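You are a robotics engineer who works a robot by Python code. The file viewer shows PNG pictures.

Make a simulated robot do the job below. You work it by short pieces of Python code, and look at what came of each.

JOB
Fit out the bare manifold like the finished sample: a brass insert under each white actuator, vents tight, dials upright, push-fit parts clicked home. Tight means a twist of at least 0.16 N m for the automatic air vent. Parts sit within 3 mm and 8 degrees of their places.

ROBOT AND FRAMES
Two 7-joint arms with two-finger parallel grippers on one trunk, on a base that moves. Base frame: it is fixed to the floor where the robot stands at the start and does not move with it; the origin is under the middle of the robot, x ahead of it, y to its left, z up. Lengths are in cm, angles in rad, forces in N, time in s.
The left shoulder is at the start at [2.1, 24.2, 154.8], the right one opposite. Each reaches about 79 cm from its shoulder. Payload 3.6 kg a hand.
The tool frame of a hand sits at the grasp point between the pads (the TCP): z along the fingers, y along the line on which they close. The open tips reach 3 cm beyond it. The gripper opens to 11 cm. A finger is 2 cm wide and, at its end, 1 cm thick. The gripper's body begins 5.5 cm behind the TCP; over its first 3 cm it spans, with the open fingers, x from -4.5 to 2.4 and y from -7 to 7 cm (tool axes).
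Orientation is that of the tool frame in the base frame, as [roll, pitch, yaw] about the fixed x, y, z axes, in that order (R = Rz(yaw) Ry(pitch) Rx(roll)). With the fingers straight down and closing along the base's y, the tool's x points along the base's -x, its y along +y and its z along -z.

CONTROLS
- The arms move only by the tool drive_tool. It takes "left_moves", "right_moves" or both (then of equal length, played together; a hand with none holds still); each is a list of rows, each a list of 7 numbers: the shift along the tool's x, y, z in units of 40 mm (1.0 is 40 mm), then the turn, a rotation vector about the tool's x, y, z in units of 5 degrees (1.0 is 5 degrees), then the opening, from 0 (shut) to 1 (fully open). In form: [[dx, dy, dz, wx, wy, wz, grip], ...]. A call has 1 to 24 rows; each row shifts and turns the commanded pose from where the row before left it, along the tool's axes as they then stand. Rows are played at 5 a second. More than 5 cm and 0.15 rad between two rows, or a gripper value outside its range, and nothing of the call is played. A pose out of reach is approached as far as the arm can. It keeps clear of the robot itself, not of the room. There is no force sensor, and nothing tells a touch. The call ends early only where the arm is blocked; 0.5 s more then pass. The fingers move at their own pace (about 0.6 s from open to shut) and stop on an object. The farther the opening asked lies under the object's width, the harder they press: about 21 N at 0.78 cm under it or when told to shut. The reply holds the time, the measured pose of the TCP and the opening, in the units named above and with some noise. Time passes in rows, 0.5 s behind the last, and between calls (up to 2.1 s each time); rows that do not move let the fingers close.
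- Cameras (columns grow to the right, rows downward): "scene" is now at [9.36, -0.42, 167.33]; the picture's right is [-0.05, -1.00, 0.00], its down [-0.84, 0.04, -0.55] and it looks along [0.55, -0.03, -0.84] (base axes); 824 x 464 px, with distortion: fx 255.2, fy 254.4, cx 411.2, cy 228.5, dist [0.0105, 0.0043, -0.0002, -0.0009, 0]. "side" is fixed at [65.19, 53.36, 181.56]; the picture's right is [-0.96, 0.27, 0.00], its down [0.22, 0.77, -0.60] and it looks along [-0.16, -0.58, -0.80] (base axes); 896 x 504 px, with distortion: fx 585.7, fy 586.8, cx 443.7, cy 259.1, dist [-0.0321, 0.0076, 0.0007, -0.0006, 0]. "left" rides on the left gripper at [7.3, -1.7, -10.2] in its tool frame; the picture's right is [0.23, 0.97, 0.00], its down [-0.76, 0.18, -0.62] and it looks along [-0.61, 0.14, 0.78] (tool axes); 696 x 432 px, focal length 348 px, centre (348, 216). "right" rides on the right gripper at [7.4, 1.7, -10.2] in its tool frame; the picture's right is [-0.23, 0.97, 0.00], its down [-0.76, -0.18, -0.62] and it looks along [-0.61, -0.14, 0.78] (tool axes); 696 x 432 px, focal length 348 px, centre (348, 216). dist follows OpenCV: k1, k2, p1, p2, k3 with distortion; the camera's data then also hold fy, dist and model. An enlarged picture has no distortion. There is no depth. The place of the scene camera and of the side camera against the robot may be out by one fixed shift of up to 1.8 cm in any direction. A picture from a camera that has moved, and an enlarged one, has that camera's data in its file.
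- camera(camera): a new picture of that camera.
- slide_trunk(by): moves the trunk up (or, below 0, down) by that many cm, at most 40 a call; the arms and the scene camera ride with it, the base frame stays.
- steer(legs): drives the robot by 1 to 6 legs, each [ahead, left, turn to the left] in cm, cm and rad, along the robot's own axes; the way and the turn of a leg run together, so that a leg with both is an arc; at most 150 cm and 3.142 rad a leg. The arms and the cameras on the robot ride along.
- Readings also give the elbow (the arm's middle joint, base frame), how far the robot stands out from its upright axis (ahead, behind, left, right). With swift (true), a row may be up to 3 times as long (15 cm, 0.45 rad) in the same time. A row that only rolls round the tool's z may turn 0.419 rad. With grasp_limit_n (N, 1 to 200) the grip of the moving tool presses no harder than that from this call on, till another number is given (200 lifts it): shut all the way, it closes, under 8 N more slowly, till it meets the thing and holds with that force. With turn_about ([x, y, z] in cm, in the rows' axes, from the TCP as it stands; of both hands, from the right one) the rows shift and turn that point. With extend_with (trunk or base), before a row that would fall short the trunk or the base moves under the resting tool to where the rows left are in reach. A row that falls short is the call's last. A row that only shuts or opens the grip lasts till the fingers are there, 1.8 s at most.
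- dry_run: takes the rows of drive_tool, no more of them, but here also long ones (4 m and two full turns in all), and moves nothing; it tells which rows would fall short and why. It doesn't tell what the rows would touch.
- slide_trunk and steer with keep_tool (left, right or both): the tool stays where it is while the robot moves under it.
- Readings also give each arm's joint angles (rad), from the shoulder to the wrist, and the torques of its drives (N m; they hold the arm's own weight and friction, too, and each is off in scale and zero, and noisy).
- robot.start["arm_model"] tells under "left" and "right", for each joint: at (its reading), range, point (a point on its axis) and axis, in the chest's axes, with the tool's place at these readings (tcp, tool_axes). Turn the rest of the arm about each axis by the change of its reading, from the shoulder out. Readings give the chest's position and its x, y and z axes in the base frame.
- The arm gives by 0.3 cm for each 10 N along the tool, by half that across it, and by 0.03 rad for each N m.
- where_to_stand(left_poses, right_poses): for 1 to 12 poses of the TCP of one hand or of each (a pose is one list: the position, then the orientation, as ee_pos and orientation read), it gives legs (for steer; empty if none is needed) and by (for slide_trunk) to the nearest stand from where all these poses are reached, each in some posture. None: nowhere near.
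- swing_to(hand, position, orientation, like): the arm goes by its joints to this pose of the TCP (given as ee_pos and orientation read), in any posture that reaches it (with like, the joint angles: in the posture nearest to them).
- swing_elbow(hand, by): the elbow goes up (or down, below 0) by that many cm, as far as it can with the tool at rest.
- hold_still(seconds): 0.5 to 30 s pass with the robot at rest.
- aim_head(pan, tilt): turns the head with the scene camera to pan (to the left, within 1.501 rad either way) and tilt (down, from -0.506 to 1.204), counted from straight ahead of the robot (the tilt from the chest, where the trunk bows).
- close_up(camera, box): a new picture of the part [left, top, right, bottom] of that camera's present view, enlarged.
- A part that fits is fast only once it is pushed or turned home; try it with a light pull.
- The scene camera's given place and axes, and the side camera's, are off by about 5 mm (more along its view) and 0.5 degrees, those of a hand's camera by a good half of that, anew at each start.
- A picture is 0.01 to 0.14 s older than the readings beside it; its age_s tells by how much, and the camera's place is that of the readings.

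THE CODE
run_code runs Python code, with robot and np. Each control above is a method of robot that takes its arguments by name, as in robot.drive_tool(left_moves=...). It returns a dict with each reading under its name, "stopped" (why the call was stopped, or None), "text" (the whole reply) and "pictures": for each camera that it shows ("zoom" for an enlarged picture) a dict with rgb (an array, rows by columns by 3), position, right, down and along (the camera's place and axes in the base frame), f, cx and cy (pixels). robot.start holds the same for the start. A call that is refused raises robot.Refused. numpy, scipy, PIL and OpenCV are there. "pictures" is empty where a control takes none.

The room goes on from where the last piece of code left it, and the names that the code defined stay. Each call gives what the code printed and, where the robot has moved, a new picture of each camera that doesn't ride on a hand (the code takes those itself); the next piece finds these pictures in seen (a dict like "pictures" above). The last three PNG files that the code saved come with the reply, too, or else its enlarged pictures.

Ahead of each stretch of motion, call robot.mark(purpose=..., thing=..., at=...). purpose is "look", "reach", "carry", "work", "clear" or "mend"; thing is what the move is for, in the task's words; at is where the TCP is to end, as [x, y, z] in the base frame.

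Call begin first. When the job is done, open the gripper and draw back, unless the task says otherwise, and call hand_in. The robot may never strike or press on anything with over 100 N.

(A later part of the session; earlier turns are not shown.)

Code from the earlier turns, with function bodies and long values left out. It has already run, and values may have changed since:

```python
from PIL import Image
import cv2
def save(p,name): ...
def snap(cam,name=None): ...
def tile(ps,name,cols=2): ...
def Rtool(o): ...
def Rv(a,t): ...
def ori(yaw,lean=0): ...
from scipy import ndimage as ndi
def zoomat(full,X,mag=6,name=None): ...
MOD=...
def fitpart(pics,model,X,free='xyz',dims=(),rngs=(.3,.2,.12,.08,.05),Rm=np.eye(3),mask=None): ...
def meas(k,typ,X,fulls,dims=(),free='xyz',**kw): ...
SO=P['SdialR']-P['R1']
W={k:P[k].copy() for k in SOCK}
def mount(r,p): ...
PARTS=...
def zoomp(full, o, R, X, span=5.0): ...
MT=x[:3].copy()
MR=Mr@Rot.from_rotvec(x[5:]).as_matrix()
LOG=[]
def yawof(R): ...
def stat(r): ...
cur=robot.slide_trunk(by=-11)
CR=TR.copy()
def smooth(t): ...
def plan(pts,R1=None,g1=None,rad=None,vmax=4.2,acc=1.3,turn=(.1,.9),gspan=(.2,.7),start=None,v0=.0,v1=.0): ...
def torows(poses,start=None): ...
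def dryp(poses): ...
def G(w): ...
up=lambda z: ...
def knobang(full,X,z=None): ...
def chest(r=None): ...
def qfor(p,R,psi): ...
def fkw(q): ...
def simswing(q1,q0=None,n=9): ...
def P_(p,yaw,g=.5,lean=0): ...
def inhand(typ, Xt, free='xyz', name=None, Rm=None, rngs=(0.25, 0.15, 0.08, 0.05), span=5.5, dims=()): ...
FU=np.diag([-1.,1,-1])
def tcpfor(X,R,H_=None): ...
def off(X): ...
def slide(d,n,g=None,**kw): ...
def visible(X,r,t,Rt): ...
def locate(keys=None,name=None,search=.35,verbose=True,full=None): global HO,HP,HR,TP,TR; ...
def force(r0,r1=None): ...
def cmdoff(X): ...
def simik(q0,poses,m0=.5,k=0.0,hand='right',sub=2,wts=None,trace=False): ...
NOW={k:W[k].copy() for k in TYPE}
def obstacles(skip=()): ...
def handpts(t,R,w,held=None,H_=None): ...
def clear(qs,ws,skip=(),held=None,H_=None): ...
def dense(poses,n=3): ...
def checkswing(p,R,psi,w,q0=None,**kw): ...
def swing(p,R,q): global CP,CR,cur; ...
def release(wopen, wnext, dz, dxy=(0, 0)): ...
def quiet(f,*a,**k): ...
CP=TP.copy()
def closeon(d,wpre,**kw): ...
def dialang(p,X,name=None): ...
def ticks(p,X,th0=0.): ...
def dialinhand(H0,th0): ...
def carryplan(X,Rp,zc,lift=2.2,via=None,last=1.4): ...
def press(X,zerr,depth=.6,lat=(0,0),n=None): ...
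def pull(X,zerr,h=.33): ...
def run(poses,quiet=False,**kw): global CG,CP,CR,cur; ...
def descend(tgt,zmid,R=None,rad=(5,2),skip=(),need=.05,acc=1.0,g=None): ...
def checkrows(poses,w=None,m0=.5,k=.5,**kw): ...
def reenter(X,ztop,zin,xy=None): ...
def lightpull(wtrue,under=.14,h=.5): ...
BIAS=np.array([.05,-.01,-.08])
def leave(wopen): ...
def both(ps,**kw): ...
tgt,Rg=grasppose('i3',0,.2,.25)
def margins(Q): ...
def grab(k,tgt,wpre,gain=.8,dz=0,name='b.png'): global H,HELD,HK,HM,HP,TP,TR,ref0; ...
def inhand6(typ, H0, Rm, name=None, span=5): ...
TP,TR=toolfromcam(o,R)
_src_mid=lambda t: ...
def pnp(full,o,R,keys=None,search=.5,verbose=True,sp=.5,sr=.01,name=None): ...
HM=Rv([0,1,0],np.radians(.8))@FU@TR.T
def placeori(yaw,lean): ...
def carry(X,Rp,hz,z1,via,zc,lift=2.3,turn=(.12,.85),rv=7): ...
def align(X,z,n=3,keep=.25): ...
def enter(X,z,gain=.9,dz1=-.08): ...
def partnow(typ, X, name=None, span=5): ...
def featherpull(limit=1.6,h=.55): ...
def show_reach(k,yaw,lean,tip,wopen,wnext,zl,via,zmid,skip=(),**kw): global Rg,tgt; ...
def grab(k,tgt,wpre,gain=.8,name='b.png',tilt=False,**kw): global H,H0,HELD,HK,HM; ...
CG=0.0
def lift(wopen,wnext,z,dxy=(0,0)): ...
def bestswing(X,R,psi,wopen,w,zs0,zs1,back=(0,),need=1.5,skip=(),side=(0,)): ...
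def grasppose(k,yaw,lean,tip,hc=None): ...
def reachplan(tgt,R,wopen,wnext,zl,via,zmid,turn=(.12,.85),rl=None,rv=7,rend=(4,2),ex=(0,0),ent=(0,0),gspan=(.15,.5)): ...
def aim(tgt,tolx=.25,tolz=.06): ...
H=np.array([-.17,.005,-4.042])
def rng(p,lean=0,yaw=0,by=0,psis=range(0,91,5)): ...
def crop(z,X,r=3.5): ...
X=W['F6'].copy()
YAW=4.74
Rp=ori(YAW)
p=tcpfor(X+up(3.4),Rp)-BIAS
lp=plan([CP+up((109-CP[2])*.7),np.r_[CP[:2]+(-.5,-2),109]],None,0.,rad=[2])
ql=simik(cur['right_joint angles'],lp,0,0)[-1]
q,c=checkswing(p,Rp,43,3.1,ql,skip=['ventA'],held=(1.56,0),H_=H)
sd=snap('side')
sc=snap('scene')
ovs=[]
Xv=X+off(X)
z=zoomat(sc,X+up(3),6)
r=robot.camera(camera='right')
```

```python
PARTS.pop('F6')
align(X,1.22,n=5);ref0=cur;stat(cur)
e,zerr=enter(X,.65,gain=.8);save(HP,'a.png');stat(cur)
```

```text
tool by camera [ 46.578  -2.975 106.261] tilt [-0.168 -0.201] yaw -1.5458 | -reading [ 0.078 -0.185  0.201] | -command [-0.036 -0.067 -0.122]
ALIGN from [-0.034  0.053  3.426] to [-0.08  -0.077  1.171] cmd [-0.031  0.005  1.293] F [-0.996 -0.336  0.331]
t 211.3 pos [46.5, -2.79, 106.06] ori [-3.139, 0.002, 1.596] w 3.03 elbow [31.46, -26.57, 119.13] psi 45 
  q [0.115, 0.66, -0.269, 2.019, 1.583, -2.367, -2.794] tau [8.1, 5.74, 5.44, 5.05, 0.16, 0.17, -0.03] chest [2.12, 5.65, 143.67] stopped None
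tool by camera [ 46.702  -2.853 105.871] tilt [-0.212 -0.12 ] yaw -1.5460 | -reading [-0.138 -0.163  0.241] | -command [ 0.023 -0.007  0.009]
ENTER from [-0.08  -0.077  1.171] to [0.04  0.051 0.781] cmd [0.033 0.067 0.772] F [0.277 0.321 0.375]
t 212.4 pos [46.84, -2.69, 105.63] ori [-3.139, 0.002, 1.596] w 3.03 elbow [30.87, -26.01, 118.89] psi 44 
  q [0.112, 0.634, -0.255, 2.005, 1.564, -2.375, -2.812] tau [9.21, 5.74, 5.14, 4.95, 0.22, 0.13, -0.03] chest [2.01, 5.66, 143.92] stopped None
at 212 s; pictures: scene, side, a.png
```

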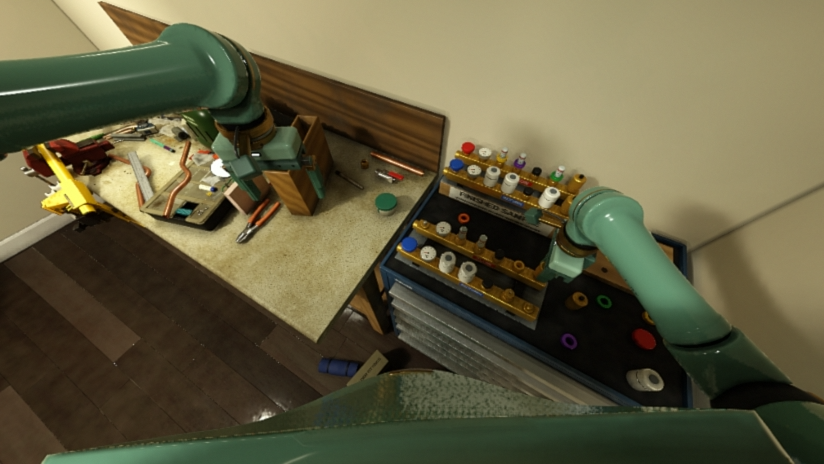

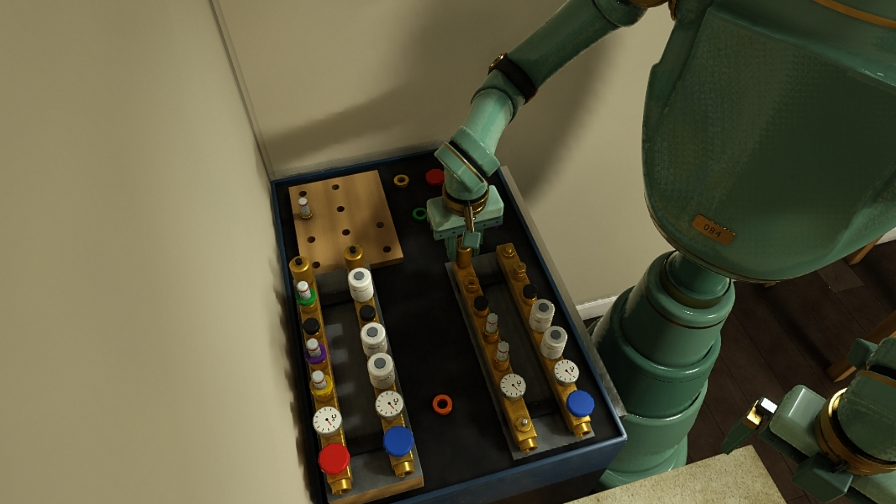

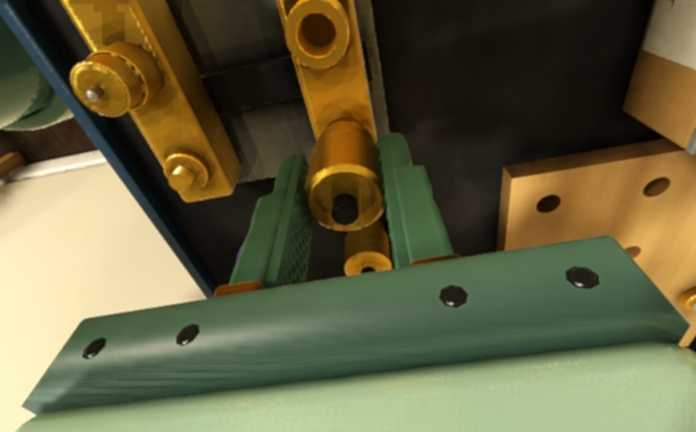

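```python
ref0=cur
run(slide([-.02,-.04,-.5],3));locate(verbose=False);print(off(X),cmdoff(X),force(ref0))
z=zoomat(snap('side'),X+up(2),6);tile([crop(z,X+up(2),3.5)],'a.png',1)
```

```text
t 213.2 pos [46.62, -2.78, 105.41] ori [-3.139, 0.0, 1.596] w 3.02 elbow [30.61, -26.19, 118.01] psi 43 
  q [0.105, 0.628, -0.25, 1.998, 1.548, -2.363, -2.829] tau [7.86, 6.71, 5.35, 4.41, -0.35, 0.03, -0.07] chest [1.99, 5.82, 143.87] stopped None
tool by camera [ 46.638  -2.886 105.576] tilt [-0.188 -0.088] yaw -1.5458 | -reading [ 0.018 -0.106  0.166] | -command [-0.021  0.     0.214]
[-0.022  0.021  0.486] [0.013 0.027 0.272] [ 2.11  -0.605 -3.124]
at 213 s; pictures: scene, side, a.png
```

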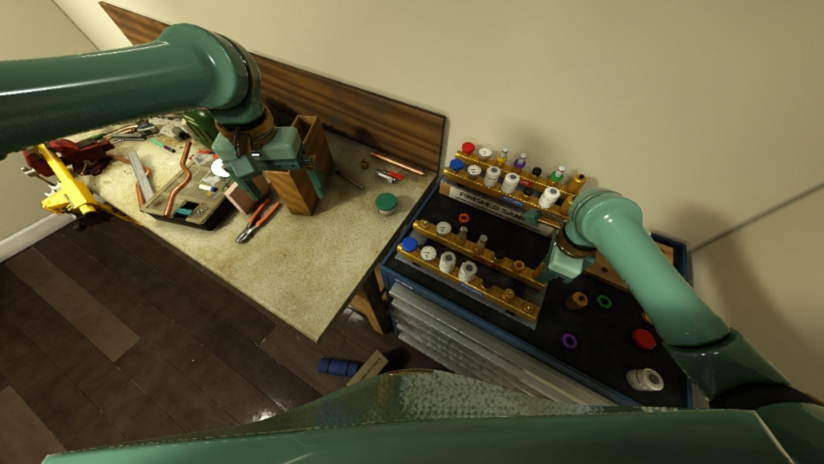

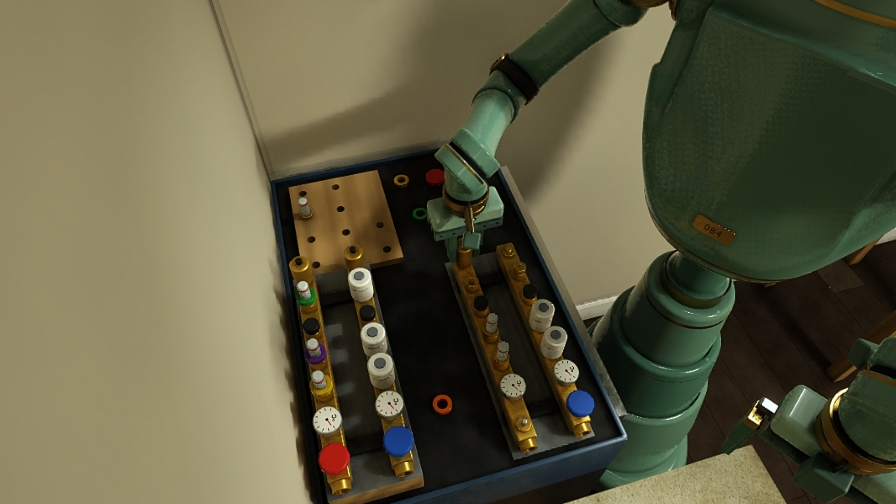

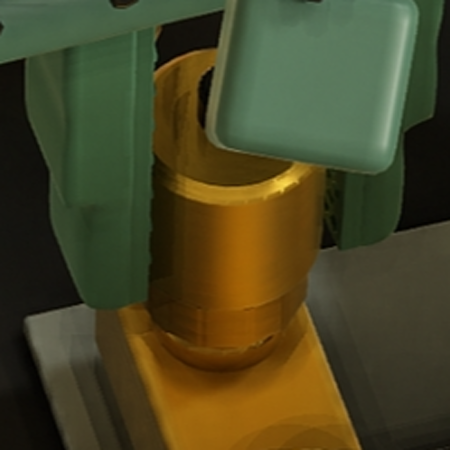

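```python
def roll(ang,step=.33,g=None,dz=0,ramp=True):
    g=CG if g is None else g;n=int(np.ceil(abs(ang)/step))+(1 if ramp else 0);w_=np.ones(n)
    if ramp and n>2: w_[0]=w_[-1]=.5
    u=np.cumsum(w_)/w_.sum();return [(CP+up(dz*a),CR@Rv([0,0,1],ang*a),g) for a in u]
print(robot.dry_run(right_moves=torows(roll(5.7)))['text'])
Q=checkrows(roll(5.7),w=3.1,m0=0,k=0,skip=['ventA'])
robot.mark(purpose='work',thing='automatic air vent',at=[float(a) for a in tcpfor(X,Rp)])
run(roll(3.14));locate(full='a.png');print(off(X),cmdoff(X),force(ref0))
z=zoomat(snap('side'),X+up(2),6);tile([crop(z,X+up(2),3.5)],'b.png',1)
```

```text
every row is in reach
  psi [42, 41, 40, 39, 38, 36, 35, 33, 32, 30] q end [ 0.065  0.45  -0.1    1.989  1.514 -2.549  2.83 ] elbow [ 27.28  -22.722 116.04 ] min elbow y -25.9 min margin 0.17
  clearance [('F6', (1.13, 56, 15)), ('F5', (1.23, 12, 8)), ('barF', (2.06, 2, 15)), ('wallR', (4.1, 0, 51)), ('barR', (4.52, 34, 32))]
t 215.7 pos [46.69, -2.73, 105.31] ori [-3.14, 0.0, -1.549] w 3.02 elbow [29.11, -24.55, 117.33] psi 39 
  q [0.082, 0.565, -0.194, 2.004, 1.536, -2.433, 0.309] tau [6.41, 5.08, 2.99, 4.45, 0.45, 0.13, 0.0] chest [2.16, 5.67, 143.69] stopped None
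pnp ['R6', 'insR5'] rms 0.64 sd [0.044 0.051 0.069]
tool by camera [ 46.583  -2.934 105.445] tilt [0.204 0.12 ] yaw 1.5943 | -reading [-0.107 -0.204  0.135] | -command [-0.076 -0.048  0.082]
[-0.04  -0.028  0.355] [0.02  0.011 0.272] [-3.077 -1.057 -3.754]
at 216 s; pictures: scene, side, a.png, b.png
```

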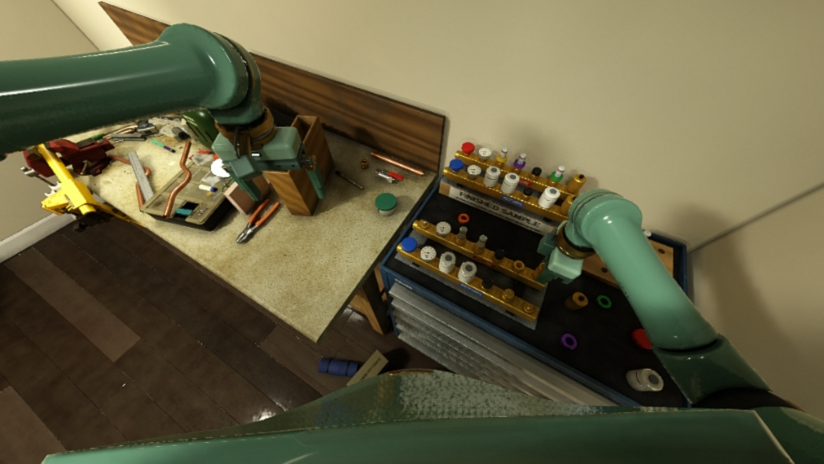

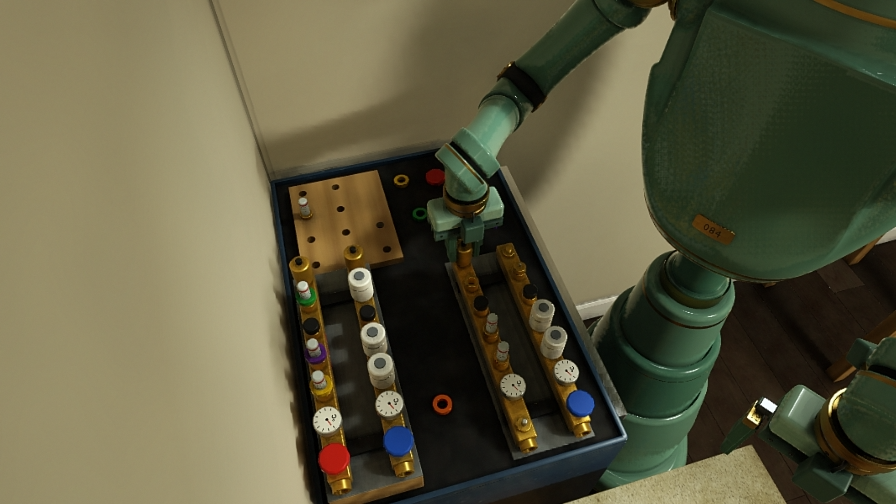

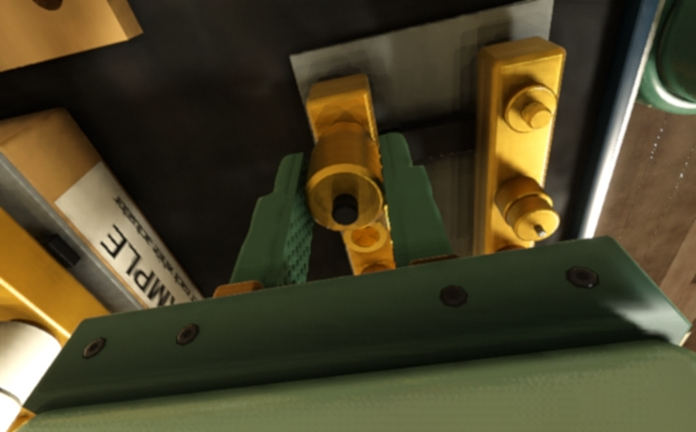

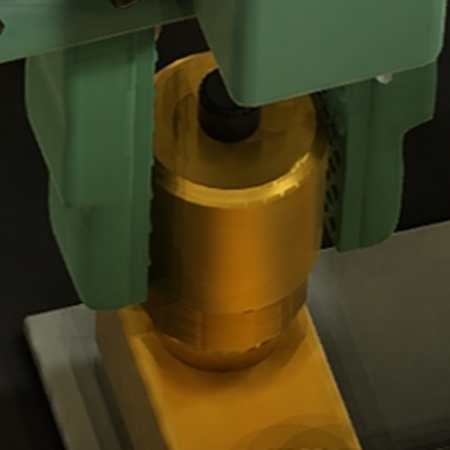

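```python
VL=[]
def ventz(X,name=None):
    z=zoomat(snap('side'),X+up(2),6);best=None
    for dz in(0,.2,.4):
        f=fitpart([z],MOD['vent'],X+up(dz),'z',rngs=(.12,.08,.05))
        if best is None or f['inl'][0]>best['inl'][0]: best=f
    VL.append((cur['time_s'],cur['right_joint angles'][6],best['X'][2]-X[2],z));print('vent above seat (side) %.3f'%(best['X'][2]-X[2]),best['inl'],'q7',cur['right_joint angles'][6],'tau7',cur['right_joint torques'][6])
    if name: tile([crop(v[3],X+up(2),3.5) for v in VL[-4:]],name,4)
ventz(X)
try: run(roll(2.55,dz=-.1))
except robot.Refused as e:
    print('refused',e);run(slide([0,0,-.1],1)+[(p-up(.1),R,g) for p,R,g in roll(2.55)])
locate(full='a.png');print(off(X),cmdoff(X),force(ref0));ventz(X,'b.png')
```

```text
vent above seat (side) 0.410 [0.6] q7 0.309 tau7 0.0
t 217.8 pos [46.7, -2.69, 105.26] ori [-3.139, -0.001, 2.19] w 3.02 elbow [28.98, -24.43, 116.78] psi 37 
  q [0.082, 0.541, -0.178, 1.998, 1.536, -2.461, 2.852] tau [5.96, 4.92, 3.29, 3.87, 0.0, 0.33, 0.02] chest [1.97, 5.58, 143.76] stopped None
pnp ['F5', 'purple', 'R6'] rms 0.41 sd [0.028 0.02  0.034]
tool by camera [ 46.609  -2.867 105.492] tilt [-0.022 -0.201] yaw -0.9527 | -reading [-0.091 -0.177  0.232] | -command [-0.05   0.019  0.23 ]
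[-0.042  0.027  0.402] [0.009 0.024 0.172] [ 0.334  0.737 -8.063]
vent above seat (side) 0.351 [0.49] q7 2.852 tau7 0.02
at 218 s; pictures: scene, side, a.png, b.png
```

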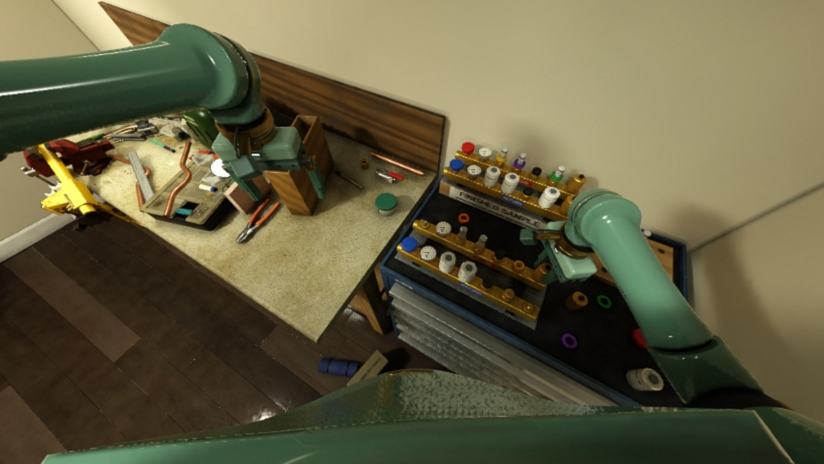

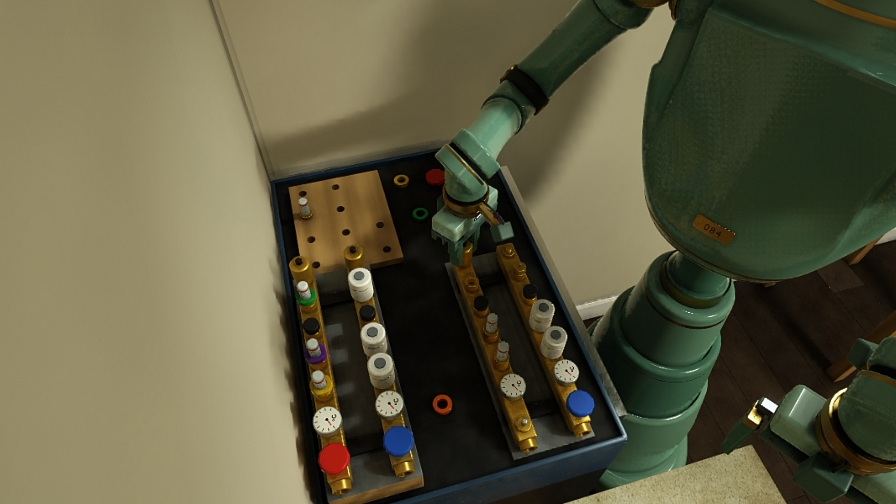

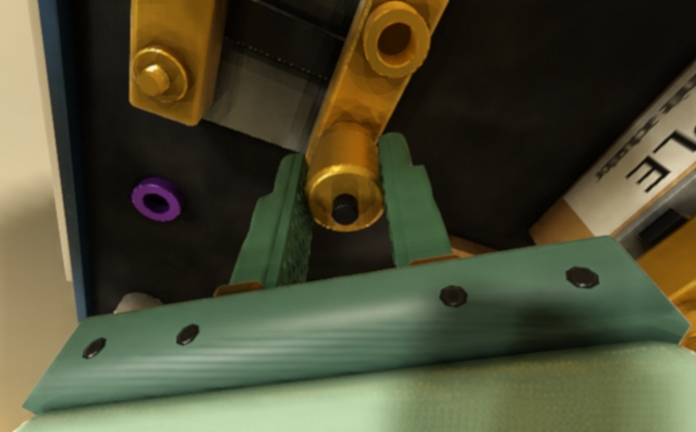

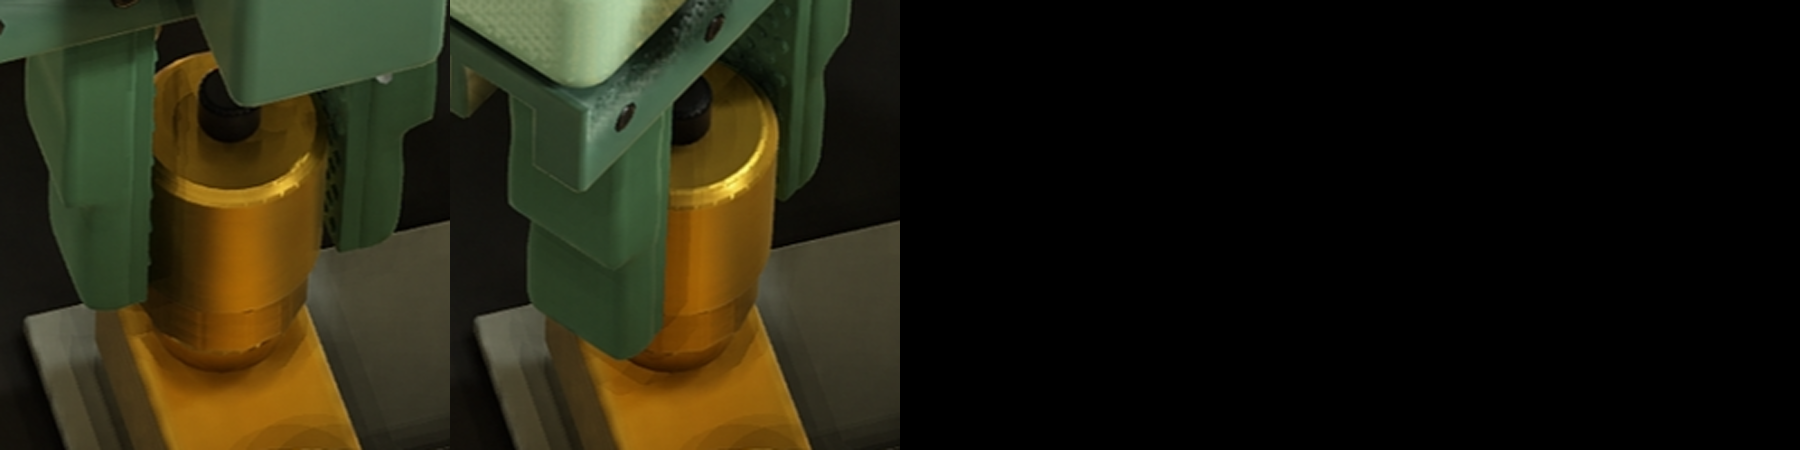

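```python
def rewind(zc,ang=5.7,wopen=4.0):
    b=np.r_[CP[:2],zc];ps=[(b,CR,G(wopen))];n=int(np.ceil(ang/.41))+1;w_=np.ones(n);w_[0]=w_[-1]=.5;u=np.cumsum(w_)/w_.sum()
    ps+=[(b,CR@Rv([0,0,1],-ang*a),G(wopen)) for a in u];ps.append((b,ps[-1][1],0.));return run(ps)
rewind(105.45)
run(roll(5.7,step=.4,dz=-.15));locate(verbose=False);print(force(ref0));ventz(X,'b.png')
```

```text
t 221.8 pos [46.7, -2.71, 105.3] ori [3.139, 0.004, 1.614] w 3.03 elbow [30.79, -26.29, 118.82] psi 45 
  q [0.11, 0.651, -0.276, 2.004, 1.538, -2.335, -2.843] tau [7.91, 4.82, 4.15, 4.97, 0.66, 0.42, 0.06] chest [2.2, 5.65, 143.82] stopped None
t 226.0 pos [46.68, -2.8, 105.19] ori [3.14, 0.003, 2.193] w 3.03 elbow [28.66, -24.38, 117.22] psi 37 
  q [0.077, 0.536, -0.169, 1.998, 1.529, -2.463, 2.843] tau [7.4, 4.52, 3.76, 4.01, 0.28, 0.18, -0.01] chest [2.05, 5.59, 143.79] stopped None
tool by camera [ 46.644  -2.91  105.419] tilt [ 0.091 -0.165] yaw -0.9526 | -reading [-0.036 -0.11   0.229] | -command [-0.014 -0.024  0.119]
[-0.543  0.426 -5.26 ]
vent above seat (side) 0.240 [0.49] q7 2.843 tau7 -0.01
at 226 s; pictures: scene, side, b.png
```

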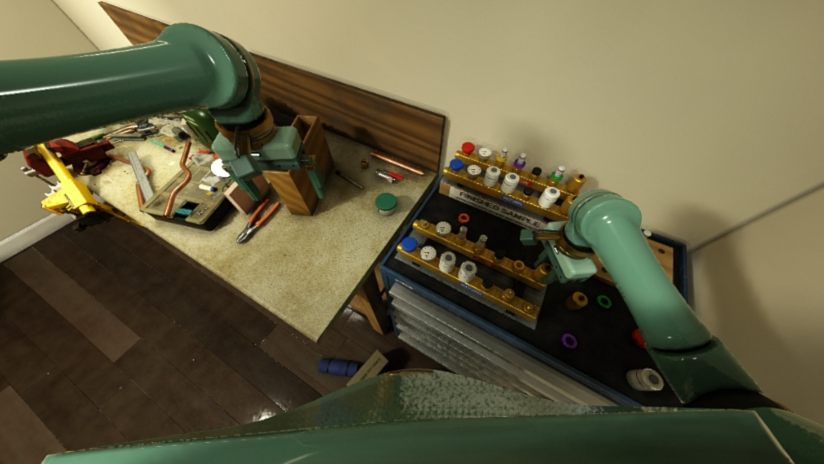

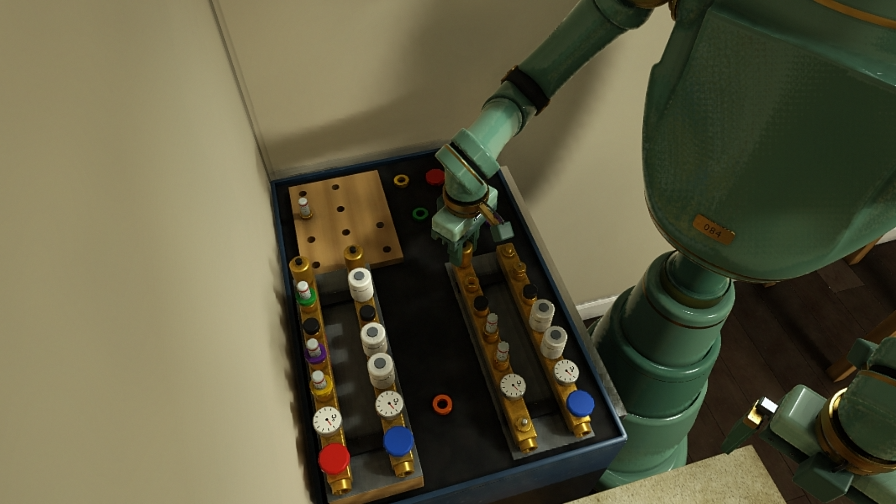

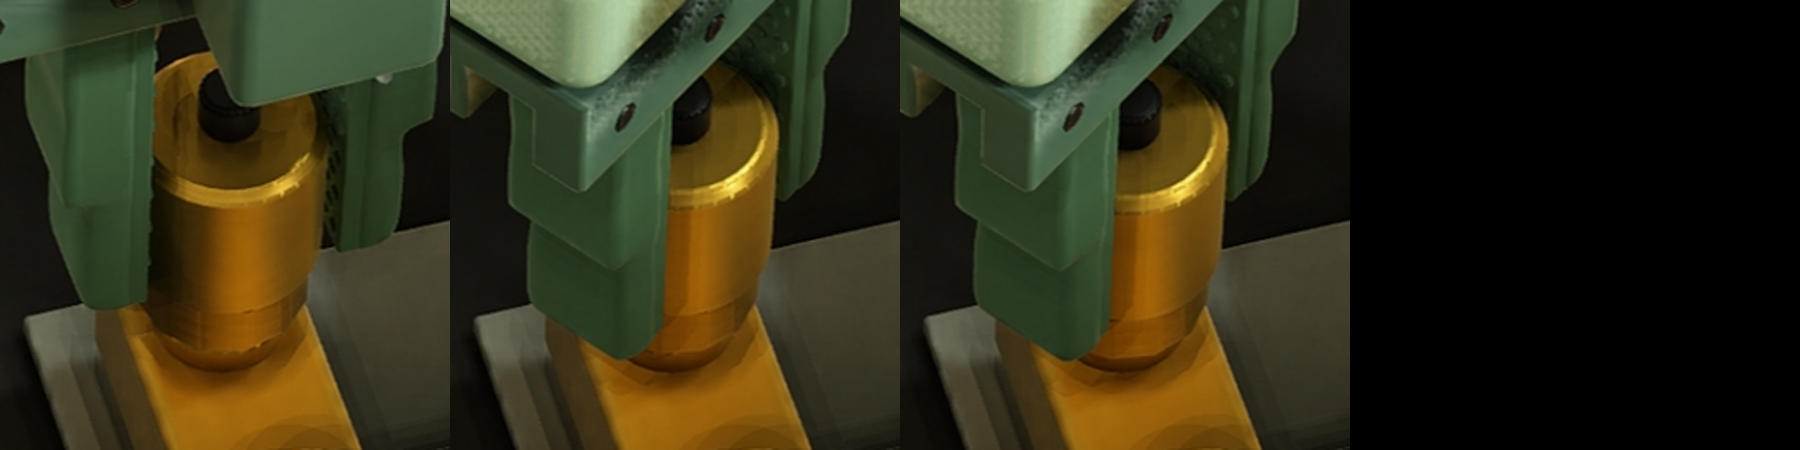

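```python
keep=list(VL);ventz(W['F6']+SO);ventz(W['R6']+SO);ventz(W['ventB']);VL[:]=keep
rewind(105.35)
run(roll(5.7,step=.4,dz=-.11));locate(verbose=False);print(force(ref0));ventz(X,'b.png')
```

```text
vent above seat (side) -0.200 [0.34] q7 2.843 tau7 -0.01
vent above seat (side) -0.204 [0.31] q7 2.843 tau7 -0.01
vent above seat (side) 0.409 [0.44] q7 2.843 tau7 -0.01
t 230.4 pos [46.57, -2.54, 105.13] ori [-3.14, -0.005, 1.61] w 3.01 elbow [31.23, -26.5, 119.1] psi 46 
  q [0.115, 0.663, -0.29, 1.995, 1.532, -2.297, -2.857] tau [8.41, 7.18, 5.39, 4.57, -0.28, -0.22, 0.06] chest [2.08, 5.61, 143.83] stopped None
t 234.1 pos [46.63, -2.7, 105.01] ori [-3.14, -0.005, 2.19] w 3.01 elbow [28.4, -24.02, 116.8] psi 36 
  q [0.073, 0.517, -0.161, 1.991, 1.522, -2.47, 2.836] tau [9.57, 5.53, 5.13, 4.66, -0.36, 0.03, 0.0] chest [2.05, 5.62, 143.82] stopped None
tool by camera [ 46.536  -2.759 105.218] tilt [-0.224 -0.002] yaw -0.9556 | -reading [-0.094 -0.059  0.208] | -command [-0.122  0.127 -0.022]
[ 3.477  0.816 -2.8  ]
vent above seat (side) 0.085 [0.49] q7 2.836 tau7 0.0
at 234 s; pictures: scene, side, b.png
```

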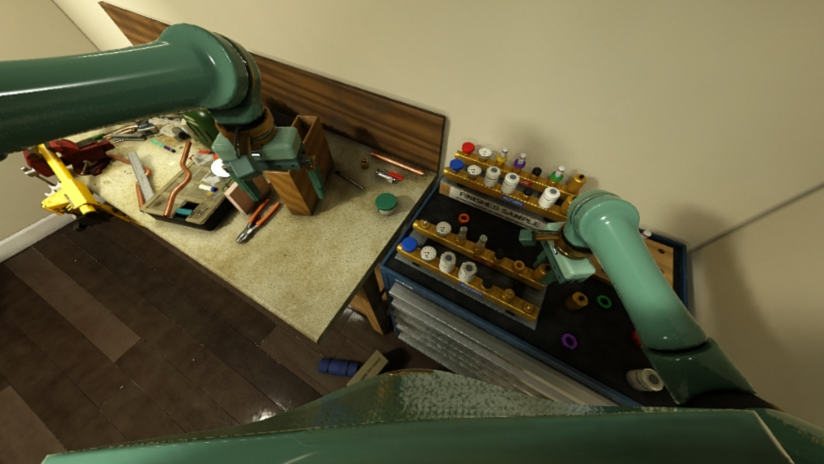

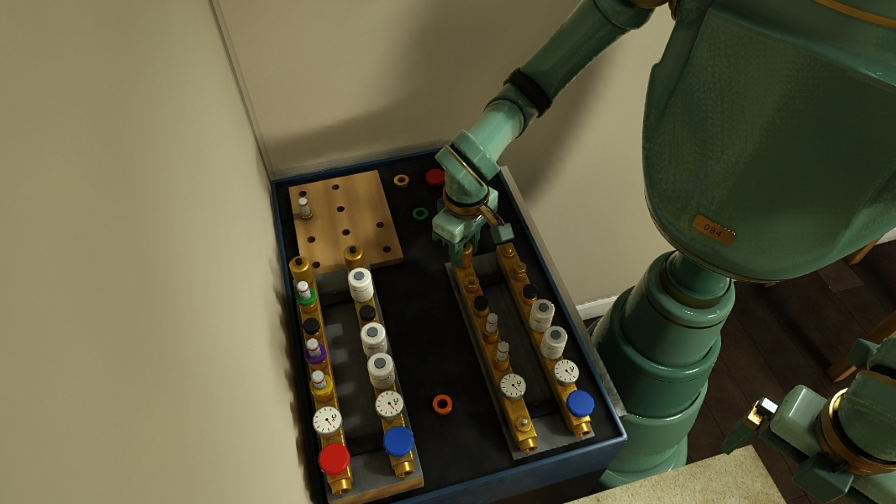

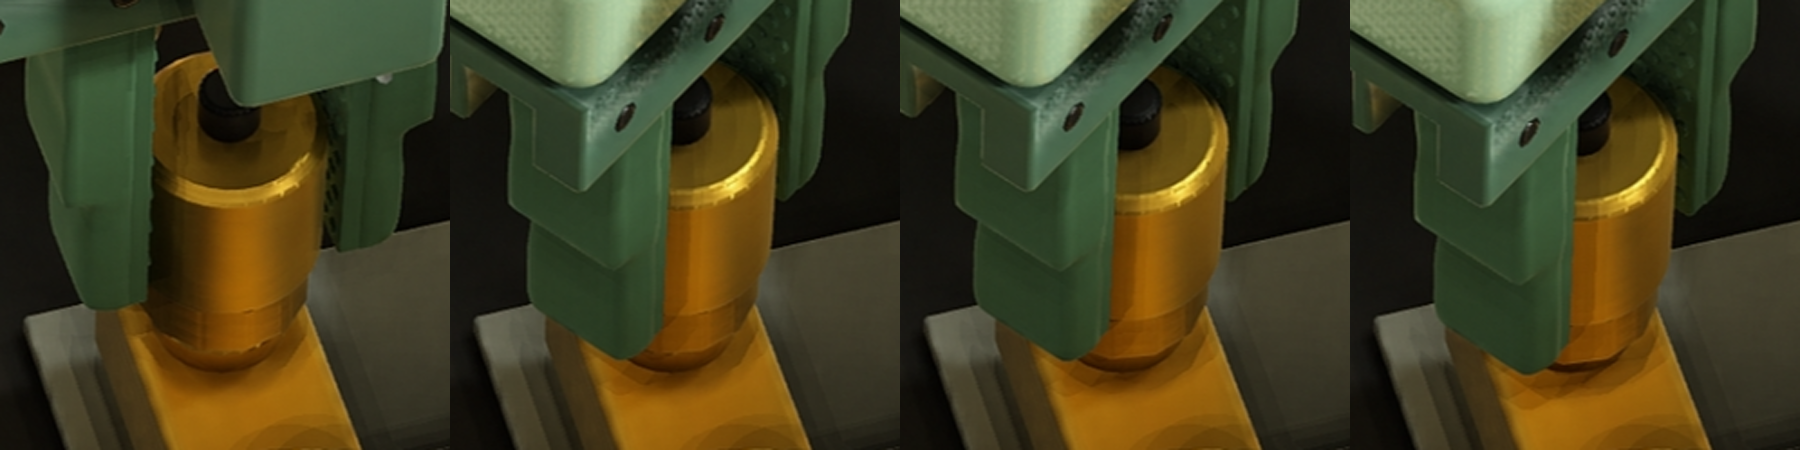

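```python
rewind(105.22);locate(verbose=False);print('axis off',TP[:2]-X[:2],'cmd',CP[:2]-X[:2]);ref0=cur
run(roll(1.6,step=.4,dz=-.03));ventz(X)
for i in range(5):
    if abs(cur['right_joint torques'][6])>.1: break
    run(roll(.6,step=.3,dz=-.01,ramp=False));ventz(X,'b.png')
```

```text
t 238.6 pos [46.63, -2.59, 105.07] ori [-3.14, -0.001, 1.613] w 3.05 elbow [31.55, -26.53, 119.0] psi 47 
  q [0.12, 0.67, -0.3, 1.993, 1.534, -2.295, -2.852] tau [9.11, 7.49, 5.74, 4.75, -0.48, -0.25, 0.06] chest [2.07, 5.61, 143.76] stopped None
tool by camera [ 46.634  -2.779 105.221] tilt [-0.201 -0.143] yaw -1.5301 | -reading [ 0.004 -0.189  0.151] | -command [-0.024  0.107  0.001]
axis off [-0.008  0.126] cmd [0.017 0.019]
t 240.0 pos [46.74, -2.61, 105.02] ori [3.141, -0.001, 0.017] w 3.05 elbow [30.71, -26.19, 118.6] psi 44 
  q [0.103, 0.635, -0.26, 1.993, 1.527, -2.332, -1.269] tau [7.34, 6.13, 4.37, 4.8, 0.35, 0.28, 0.25] chest [2.11, 5.71, 143.64] stopped None
vent above seat (side) 0.067 [0.34] q7 -1.269 tau7 0.25
at 240 s; pictures: scene, side, 1613_zoom.png, 1614_zoom.png, 1617_zoom.png
```

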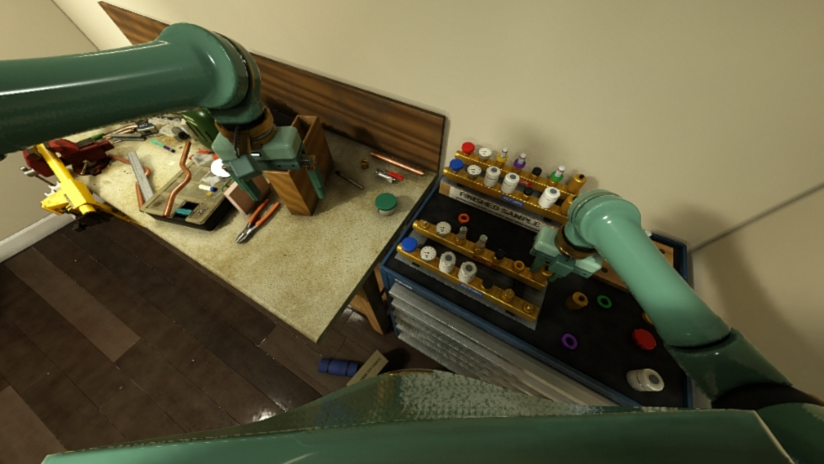

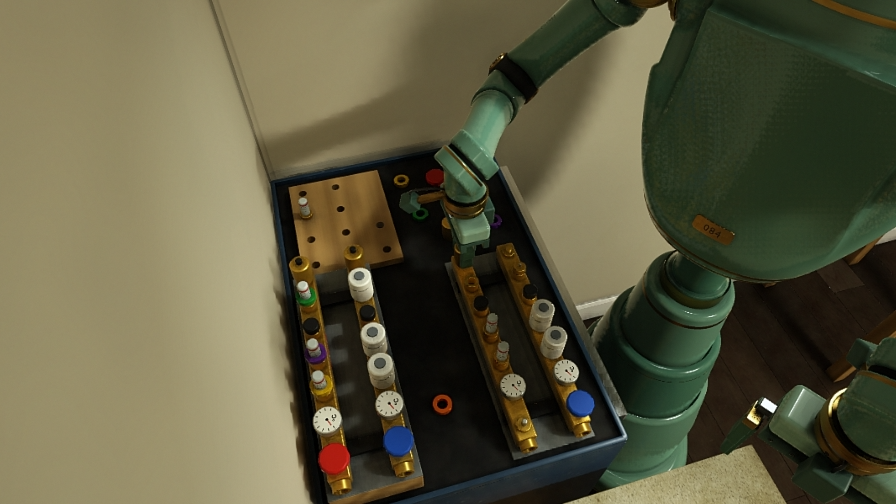

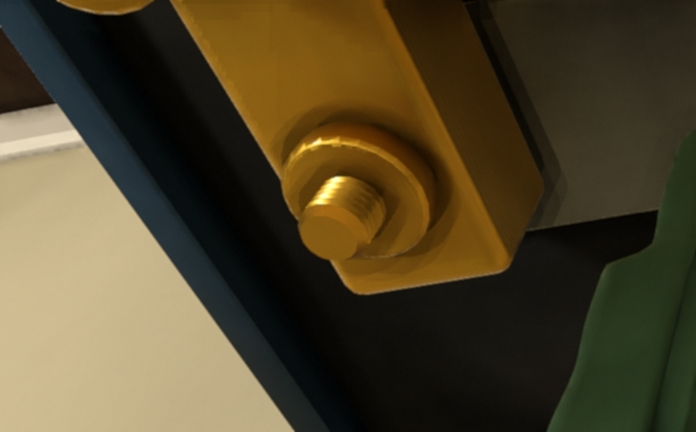

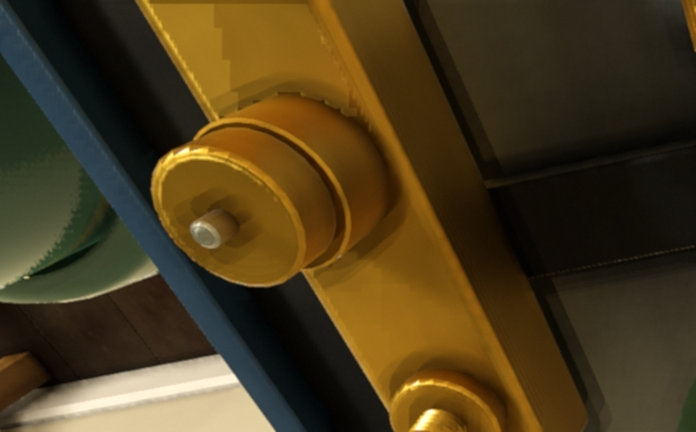

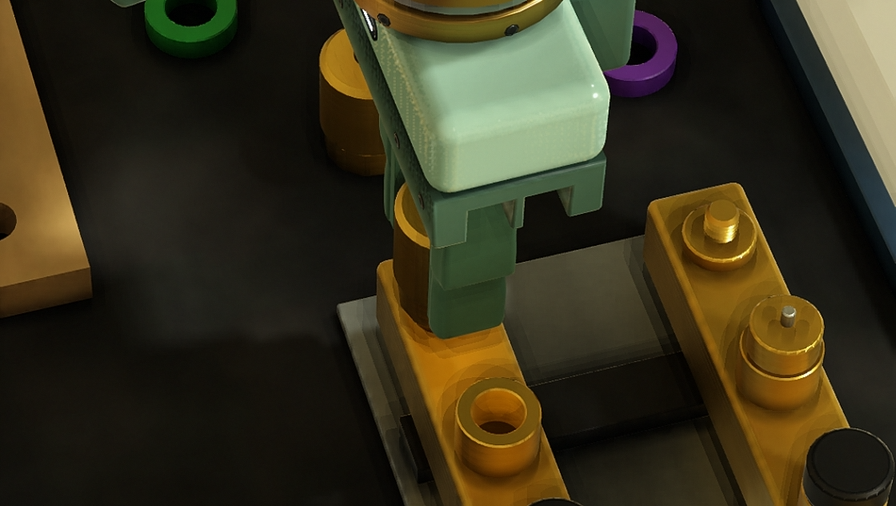

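```python
def hz():
    HP_=snap('right');z=zoomp(HP_,FU@MT,FU@MR,np.array([0,0,-3.]),5);return z['rgb']
a=hz();run(roll(.3,step=.1,ramp=False));b=hz();ventz(X)
tile([a,b],'a.png',2);print(yawof(CR),yawof(Rtool(cur['right_orientation'])))
```

```text
t 241.5 pos [46.76, -2.8, 105.01] ori [-3.142, 0.001, -0.286] w 3.01 elbow [30.29, -25.77, 118.6] psi 43 
  q [0.101, 0.627, -0.255, 1.995, 1.529, -2.346, -0.962] tau [9.9, 4.33, 4.79, 5.72, 0.46, 0.48, 0.14] chest [2.1, 5.68, 143.63] stopped None
vent above seat (side) 0.117 [0.43] q7 -0.962 tau7 0.14
2.85 2.855593060936158
at 242 s; pictures: scene, side, a.png
```

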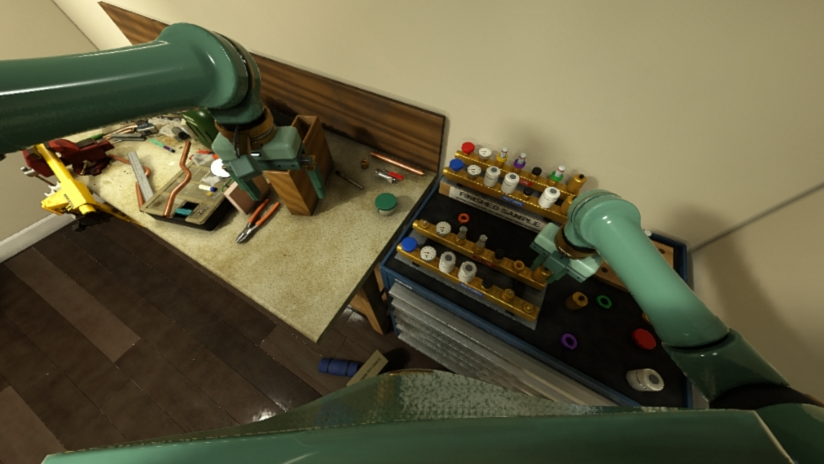

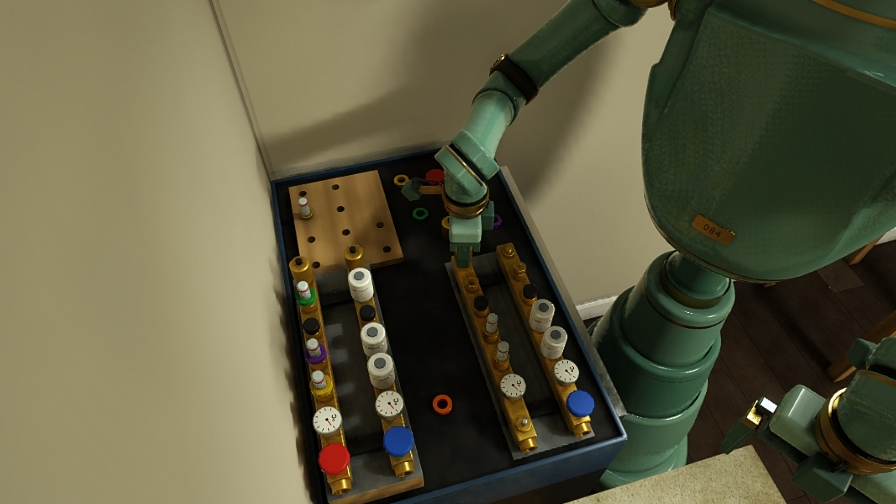

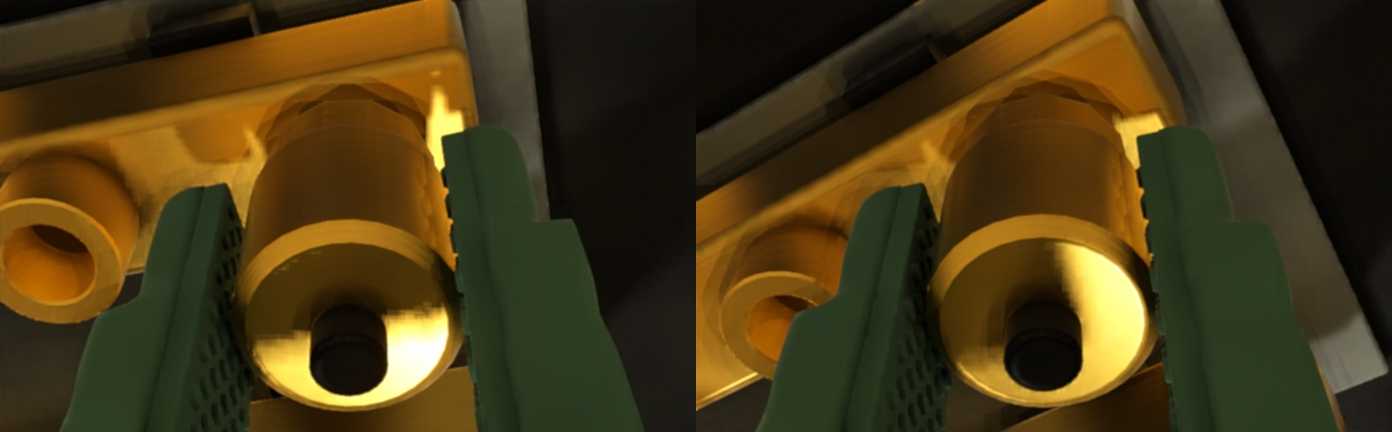

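```python
def enh(im,box=(230,60,470,180),s=5):
    c=im[box[1]:box[3],box[0]:box[2]].astype(np.float32);g=c.sum(2);g=np.log(g+20);g=ndi.gaussian_filter(g,.8);g=g-ndi.gaussian_filter(g,9);g=np.clip(128+g*900,0,255).astype(np.uint8)
    return cv2.resize(np.dstack([g]*3),None,fx=s,fy=s,interpolation=cv2.INTER_CUBIC)
def big(im,box=(230,60,470,180),s=5): return cv2.resize((255*(im[box[1]:box[3],box[0]:box[2]]/255.)**.7).astype(np.uint8),None,fx=s,fy=s,interpolation=cv2.INTER_CUBIC)
Image.fromarray(np.vstack([np.hstack([big(a,s=3),big(b,s=3)]),np.hstack([enh(a,s=3),enh(b,s=3)])])).save('a.png')
print([ (l['q'][6]) for l in LOG[-6:]])
```

```text
[-2.829, 0.309, 2.852, 2.843, 2.836, -2.852]
at 242 s; pictures: a.png
```

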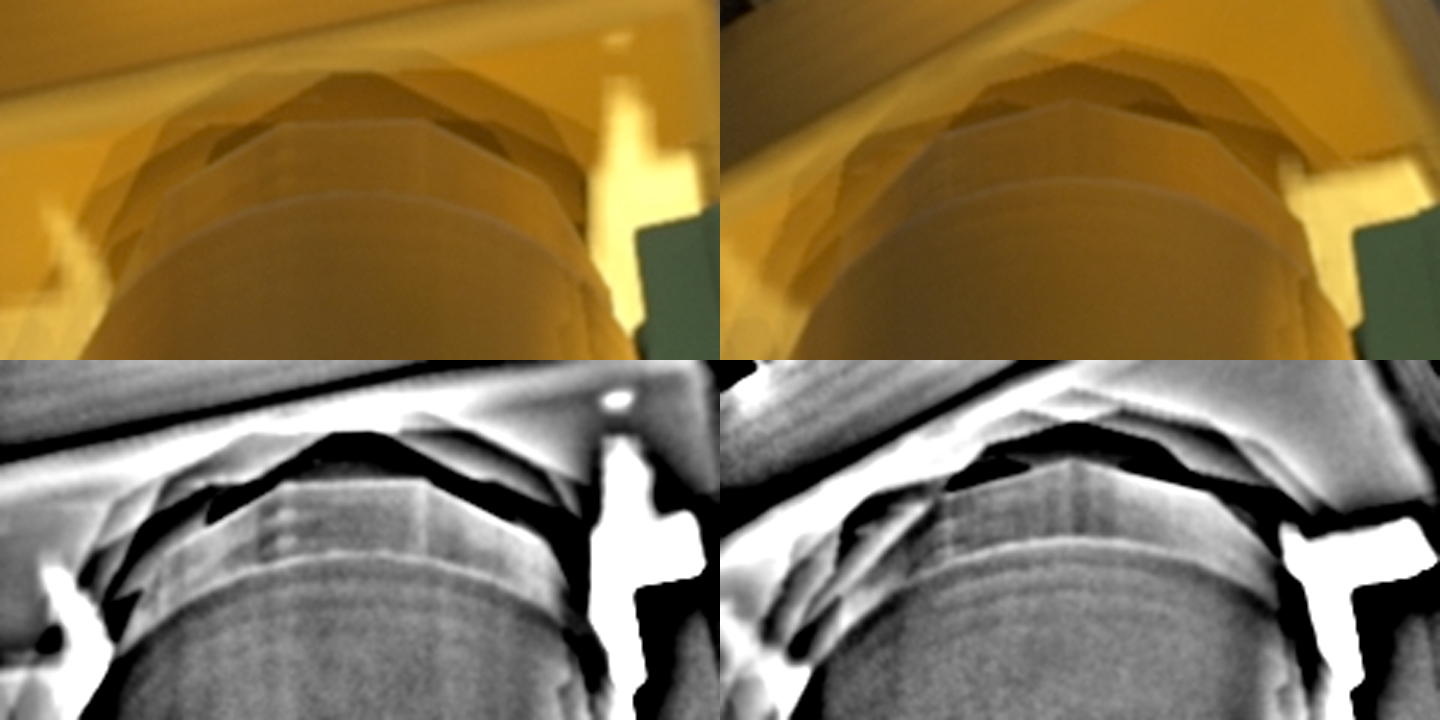

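```python
locate(verbose=False)
NOW['ventA']=X.copy();PARTS['vF6']=(X+up(.03),'vent');HELD=None
def reachy(k,yaw,dyaw,lean,tip,wopen,wnext,zl,via,zmid,turn=(.12,.85),rl=None,rv=7,rend=(4,2),ex=(0,0),gspan=(.15,.5),skip=()):
    global tgt,Rg
    tgt,Rg=grasppose(k,yaw,lean,tip);a=leave(wopen);c=tgt-BIAS;p0=a[-1][0]
    pts=[[p0[0]+ex[0],p0[1]+ex[1],zl]]+via+[[c[0],c[1],zmid],c];rl=rl or (max(zl-p0[2]-1.3,.5),5)
    ps=a+plany(pts,Rg,G(wnext),rad=[rl]+[rv]*len(via)+[rend],start=a[-1],turn=turn,gspan=gspan,dyaw=dyaw)
    Q=checkrows(ps,m0=0,k=0,skip=[k]+list(skip));dryp(ps);return ps
ps=reachy('m3',.3,.3-2.85,.15,.97,4.0,3.0,110.2,[[57,-4,108.3],[64,-12.5,107.2]],107.2,rend=(4,2.0),rv=5,rl=(1.8,3),turn=(.02,.86),gspan=(.3,.6))
print(np.c_[np.array([p[0] for p in ps]),np.linalg.norm(np.array(torows(ps))[:,3:6],axis=1)*np.radians(5)])
```

```text
tool by camera [ 46.708  -2.935 105.218] tilt [-0.003  0.03 ] yaw 2.8560 | -reading [-0.052 -0.135  0.208] | -command [ 0.05  -0.049  0.028]
  psi [43, 46, 48, 46, 44, 42, 41, 40, 39, 38, 37, 35, 35] q end [ 0.546  0.727  0.055  0.787  1.098 -1.614  0.217] elbow [ 39.802 -23.922 125.268] min elbow y -27.3 min margin 0.42
  clearance [('ventA', (0.36, 10, 39)), ('F5', (0.79, 0, 1)), ('tray', (1.04, 77, 8)), ('sbar', (1.29, 35, 1)), ('F6', (1.49, 0, 15))]
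dry 26 every row is in reach
[[ 46.659  -2.886 105.218   0.   ]
 [ 46.659  -2.886 105.865   0.   ]
 [ 46.659  -2.886 107.67    0.095]
 [ 46.999  -2.923 109.354   0.111]
 [ 48.681  -3.104 109.776   0.119]
 [ 50.504  -3.3   109.494   0.129]
 [ 52.252  -3.49  109.172   0.129]
 [ 53.931  -3.801 108.867   0.129]
 [ 55.518  -4.328 108.584   0.129]
 [ 56.99   -5.069 108.328   0.129]
 [ 58.327  -6.007 108.101   0.129]
 [ 59.52   -7.114 107.905   0.129]
 [ 60.581  -8.349 107.737   0.129]
 [ 61.613  -9.616 107.582   0.129]
 [ 62.631 -10.914 107.451   0.129]
 [ 63.636 -12.249 107.346   0.129]
 [ 64.635 -13.63  107.269   0.129]
 [ 65.629 -15.065 107.219   0.129]
 [ 66.625 -16.567 107.2     0.129]
 [ 67.642 -18.143 107.2     0.129]
 [ 68.713 -19.802 107.2     0.129]
 [ 69.853 -21.569 107.084   0.129]
 [ 70.902 -23.194 106.234   0.037]
 [ 71.104 -23.508 104.398   0.   ]
 [ 71.104 -23.508 102.553   0.   ]
 [ 71.104 -23.508 101.906   0.   ]]
at 242 s; pictures: scene, side, 1630_zoom.png, 1631_zoom.png, 1632_zoom.png
```

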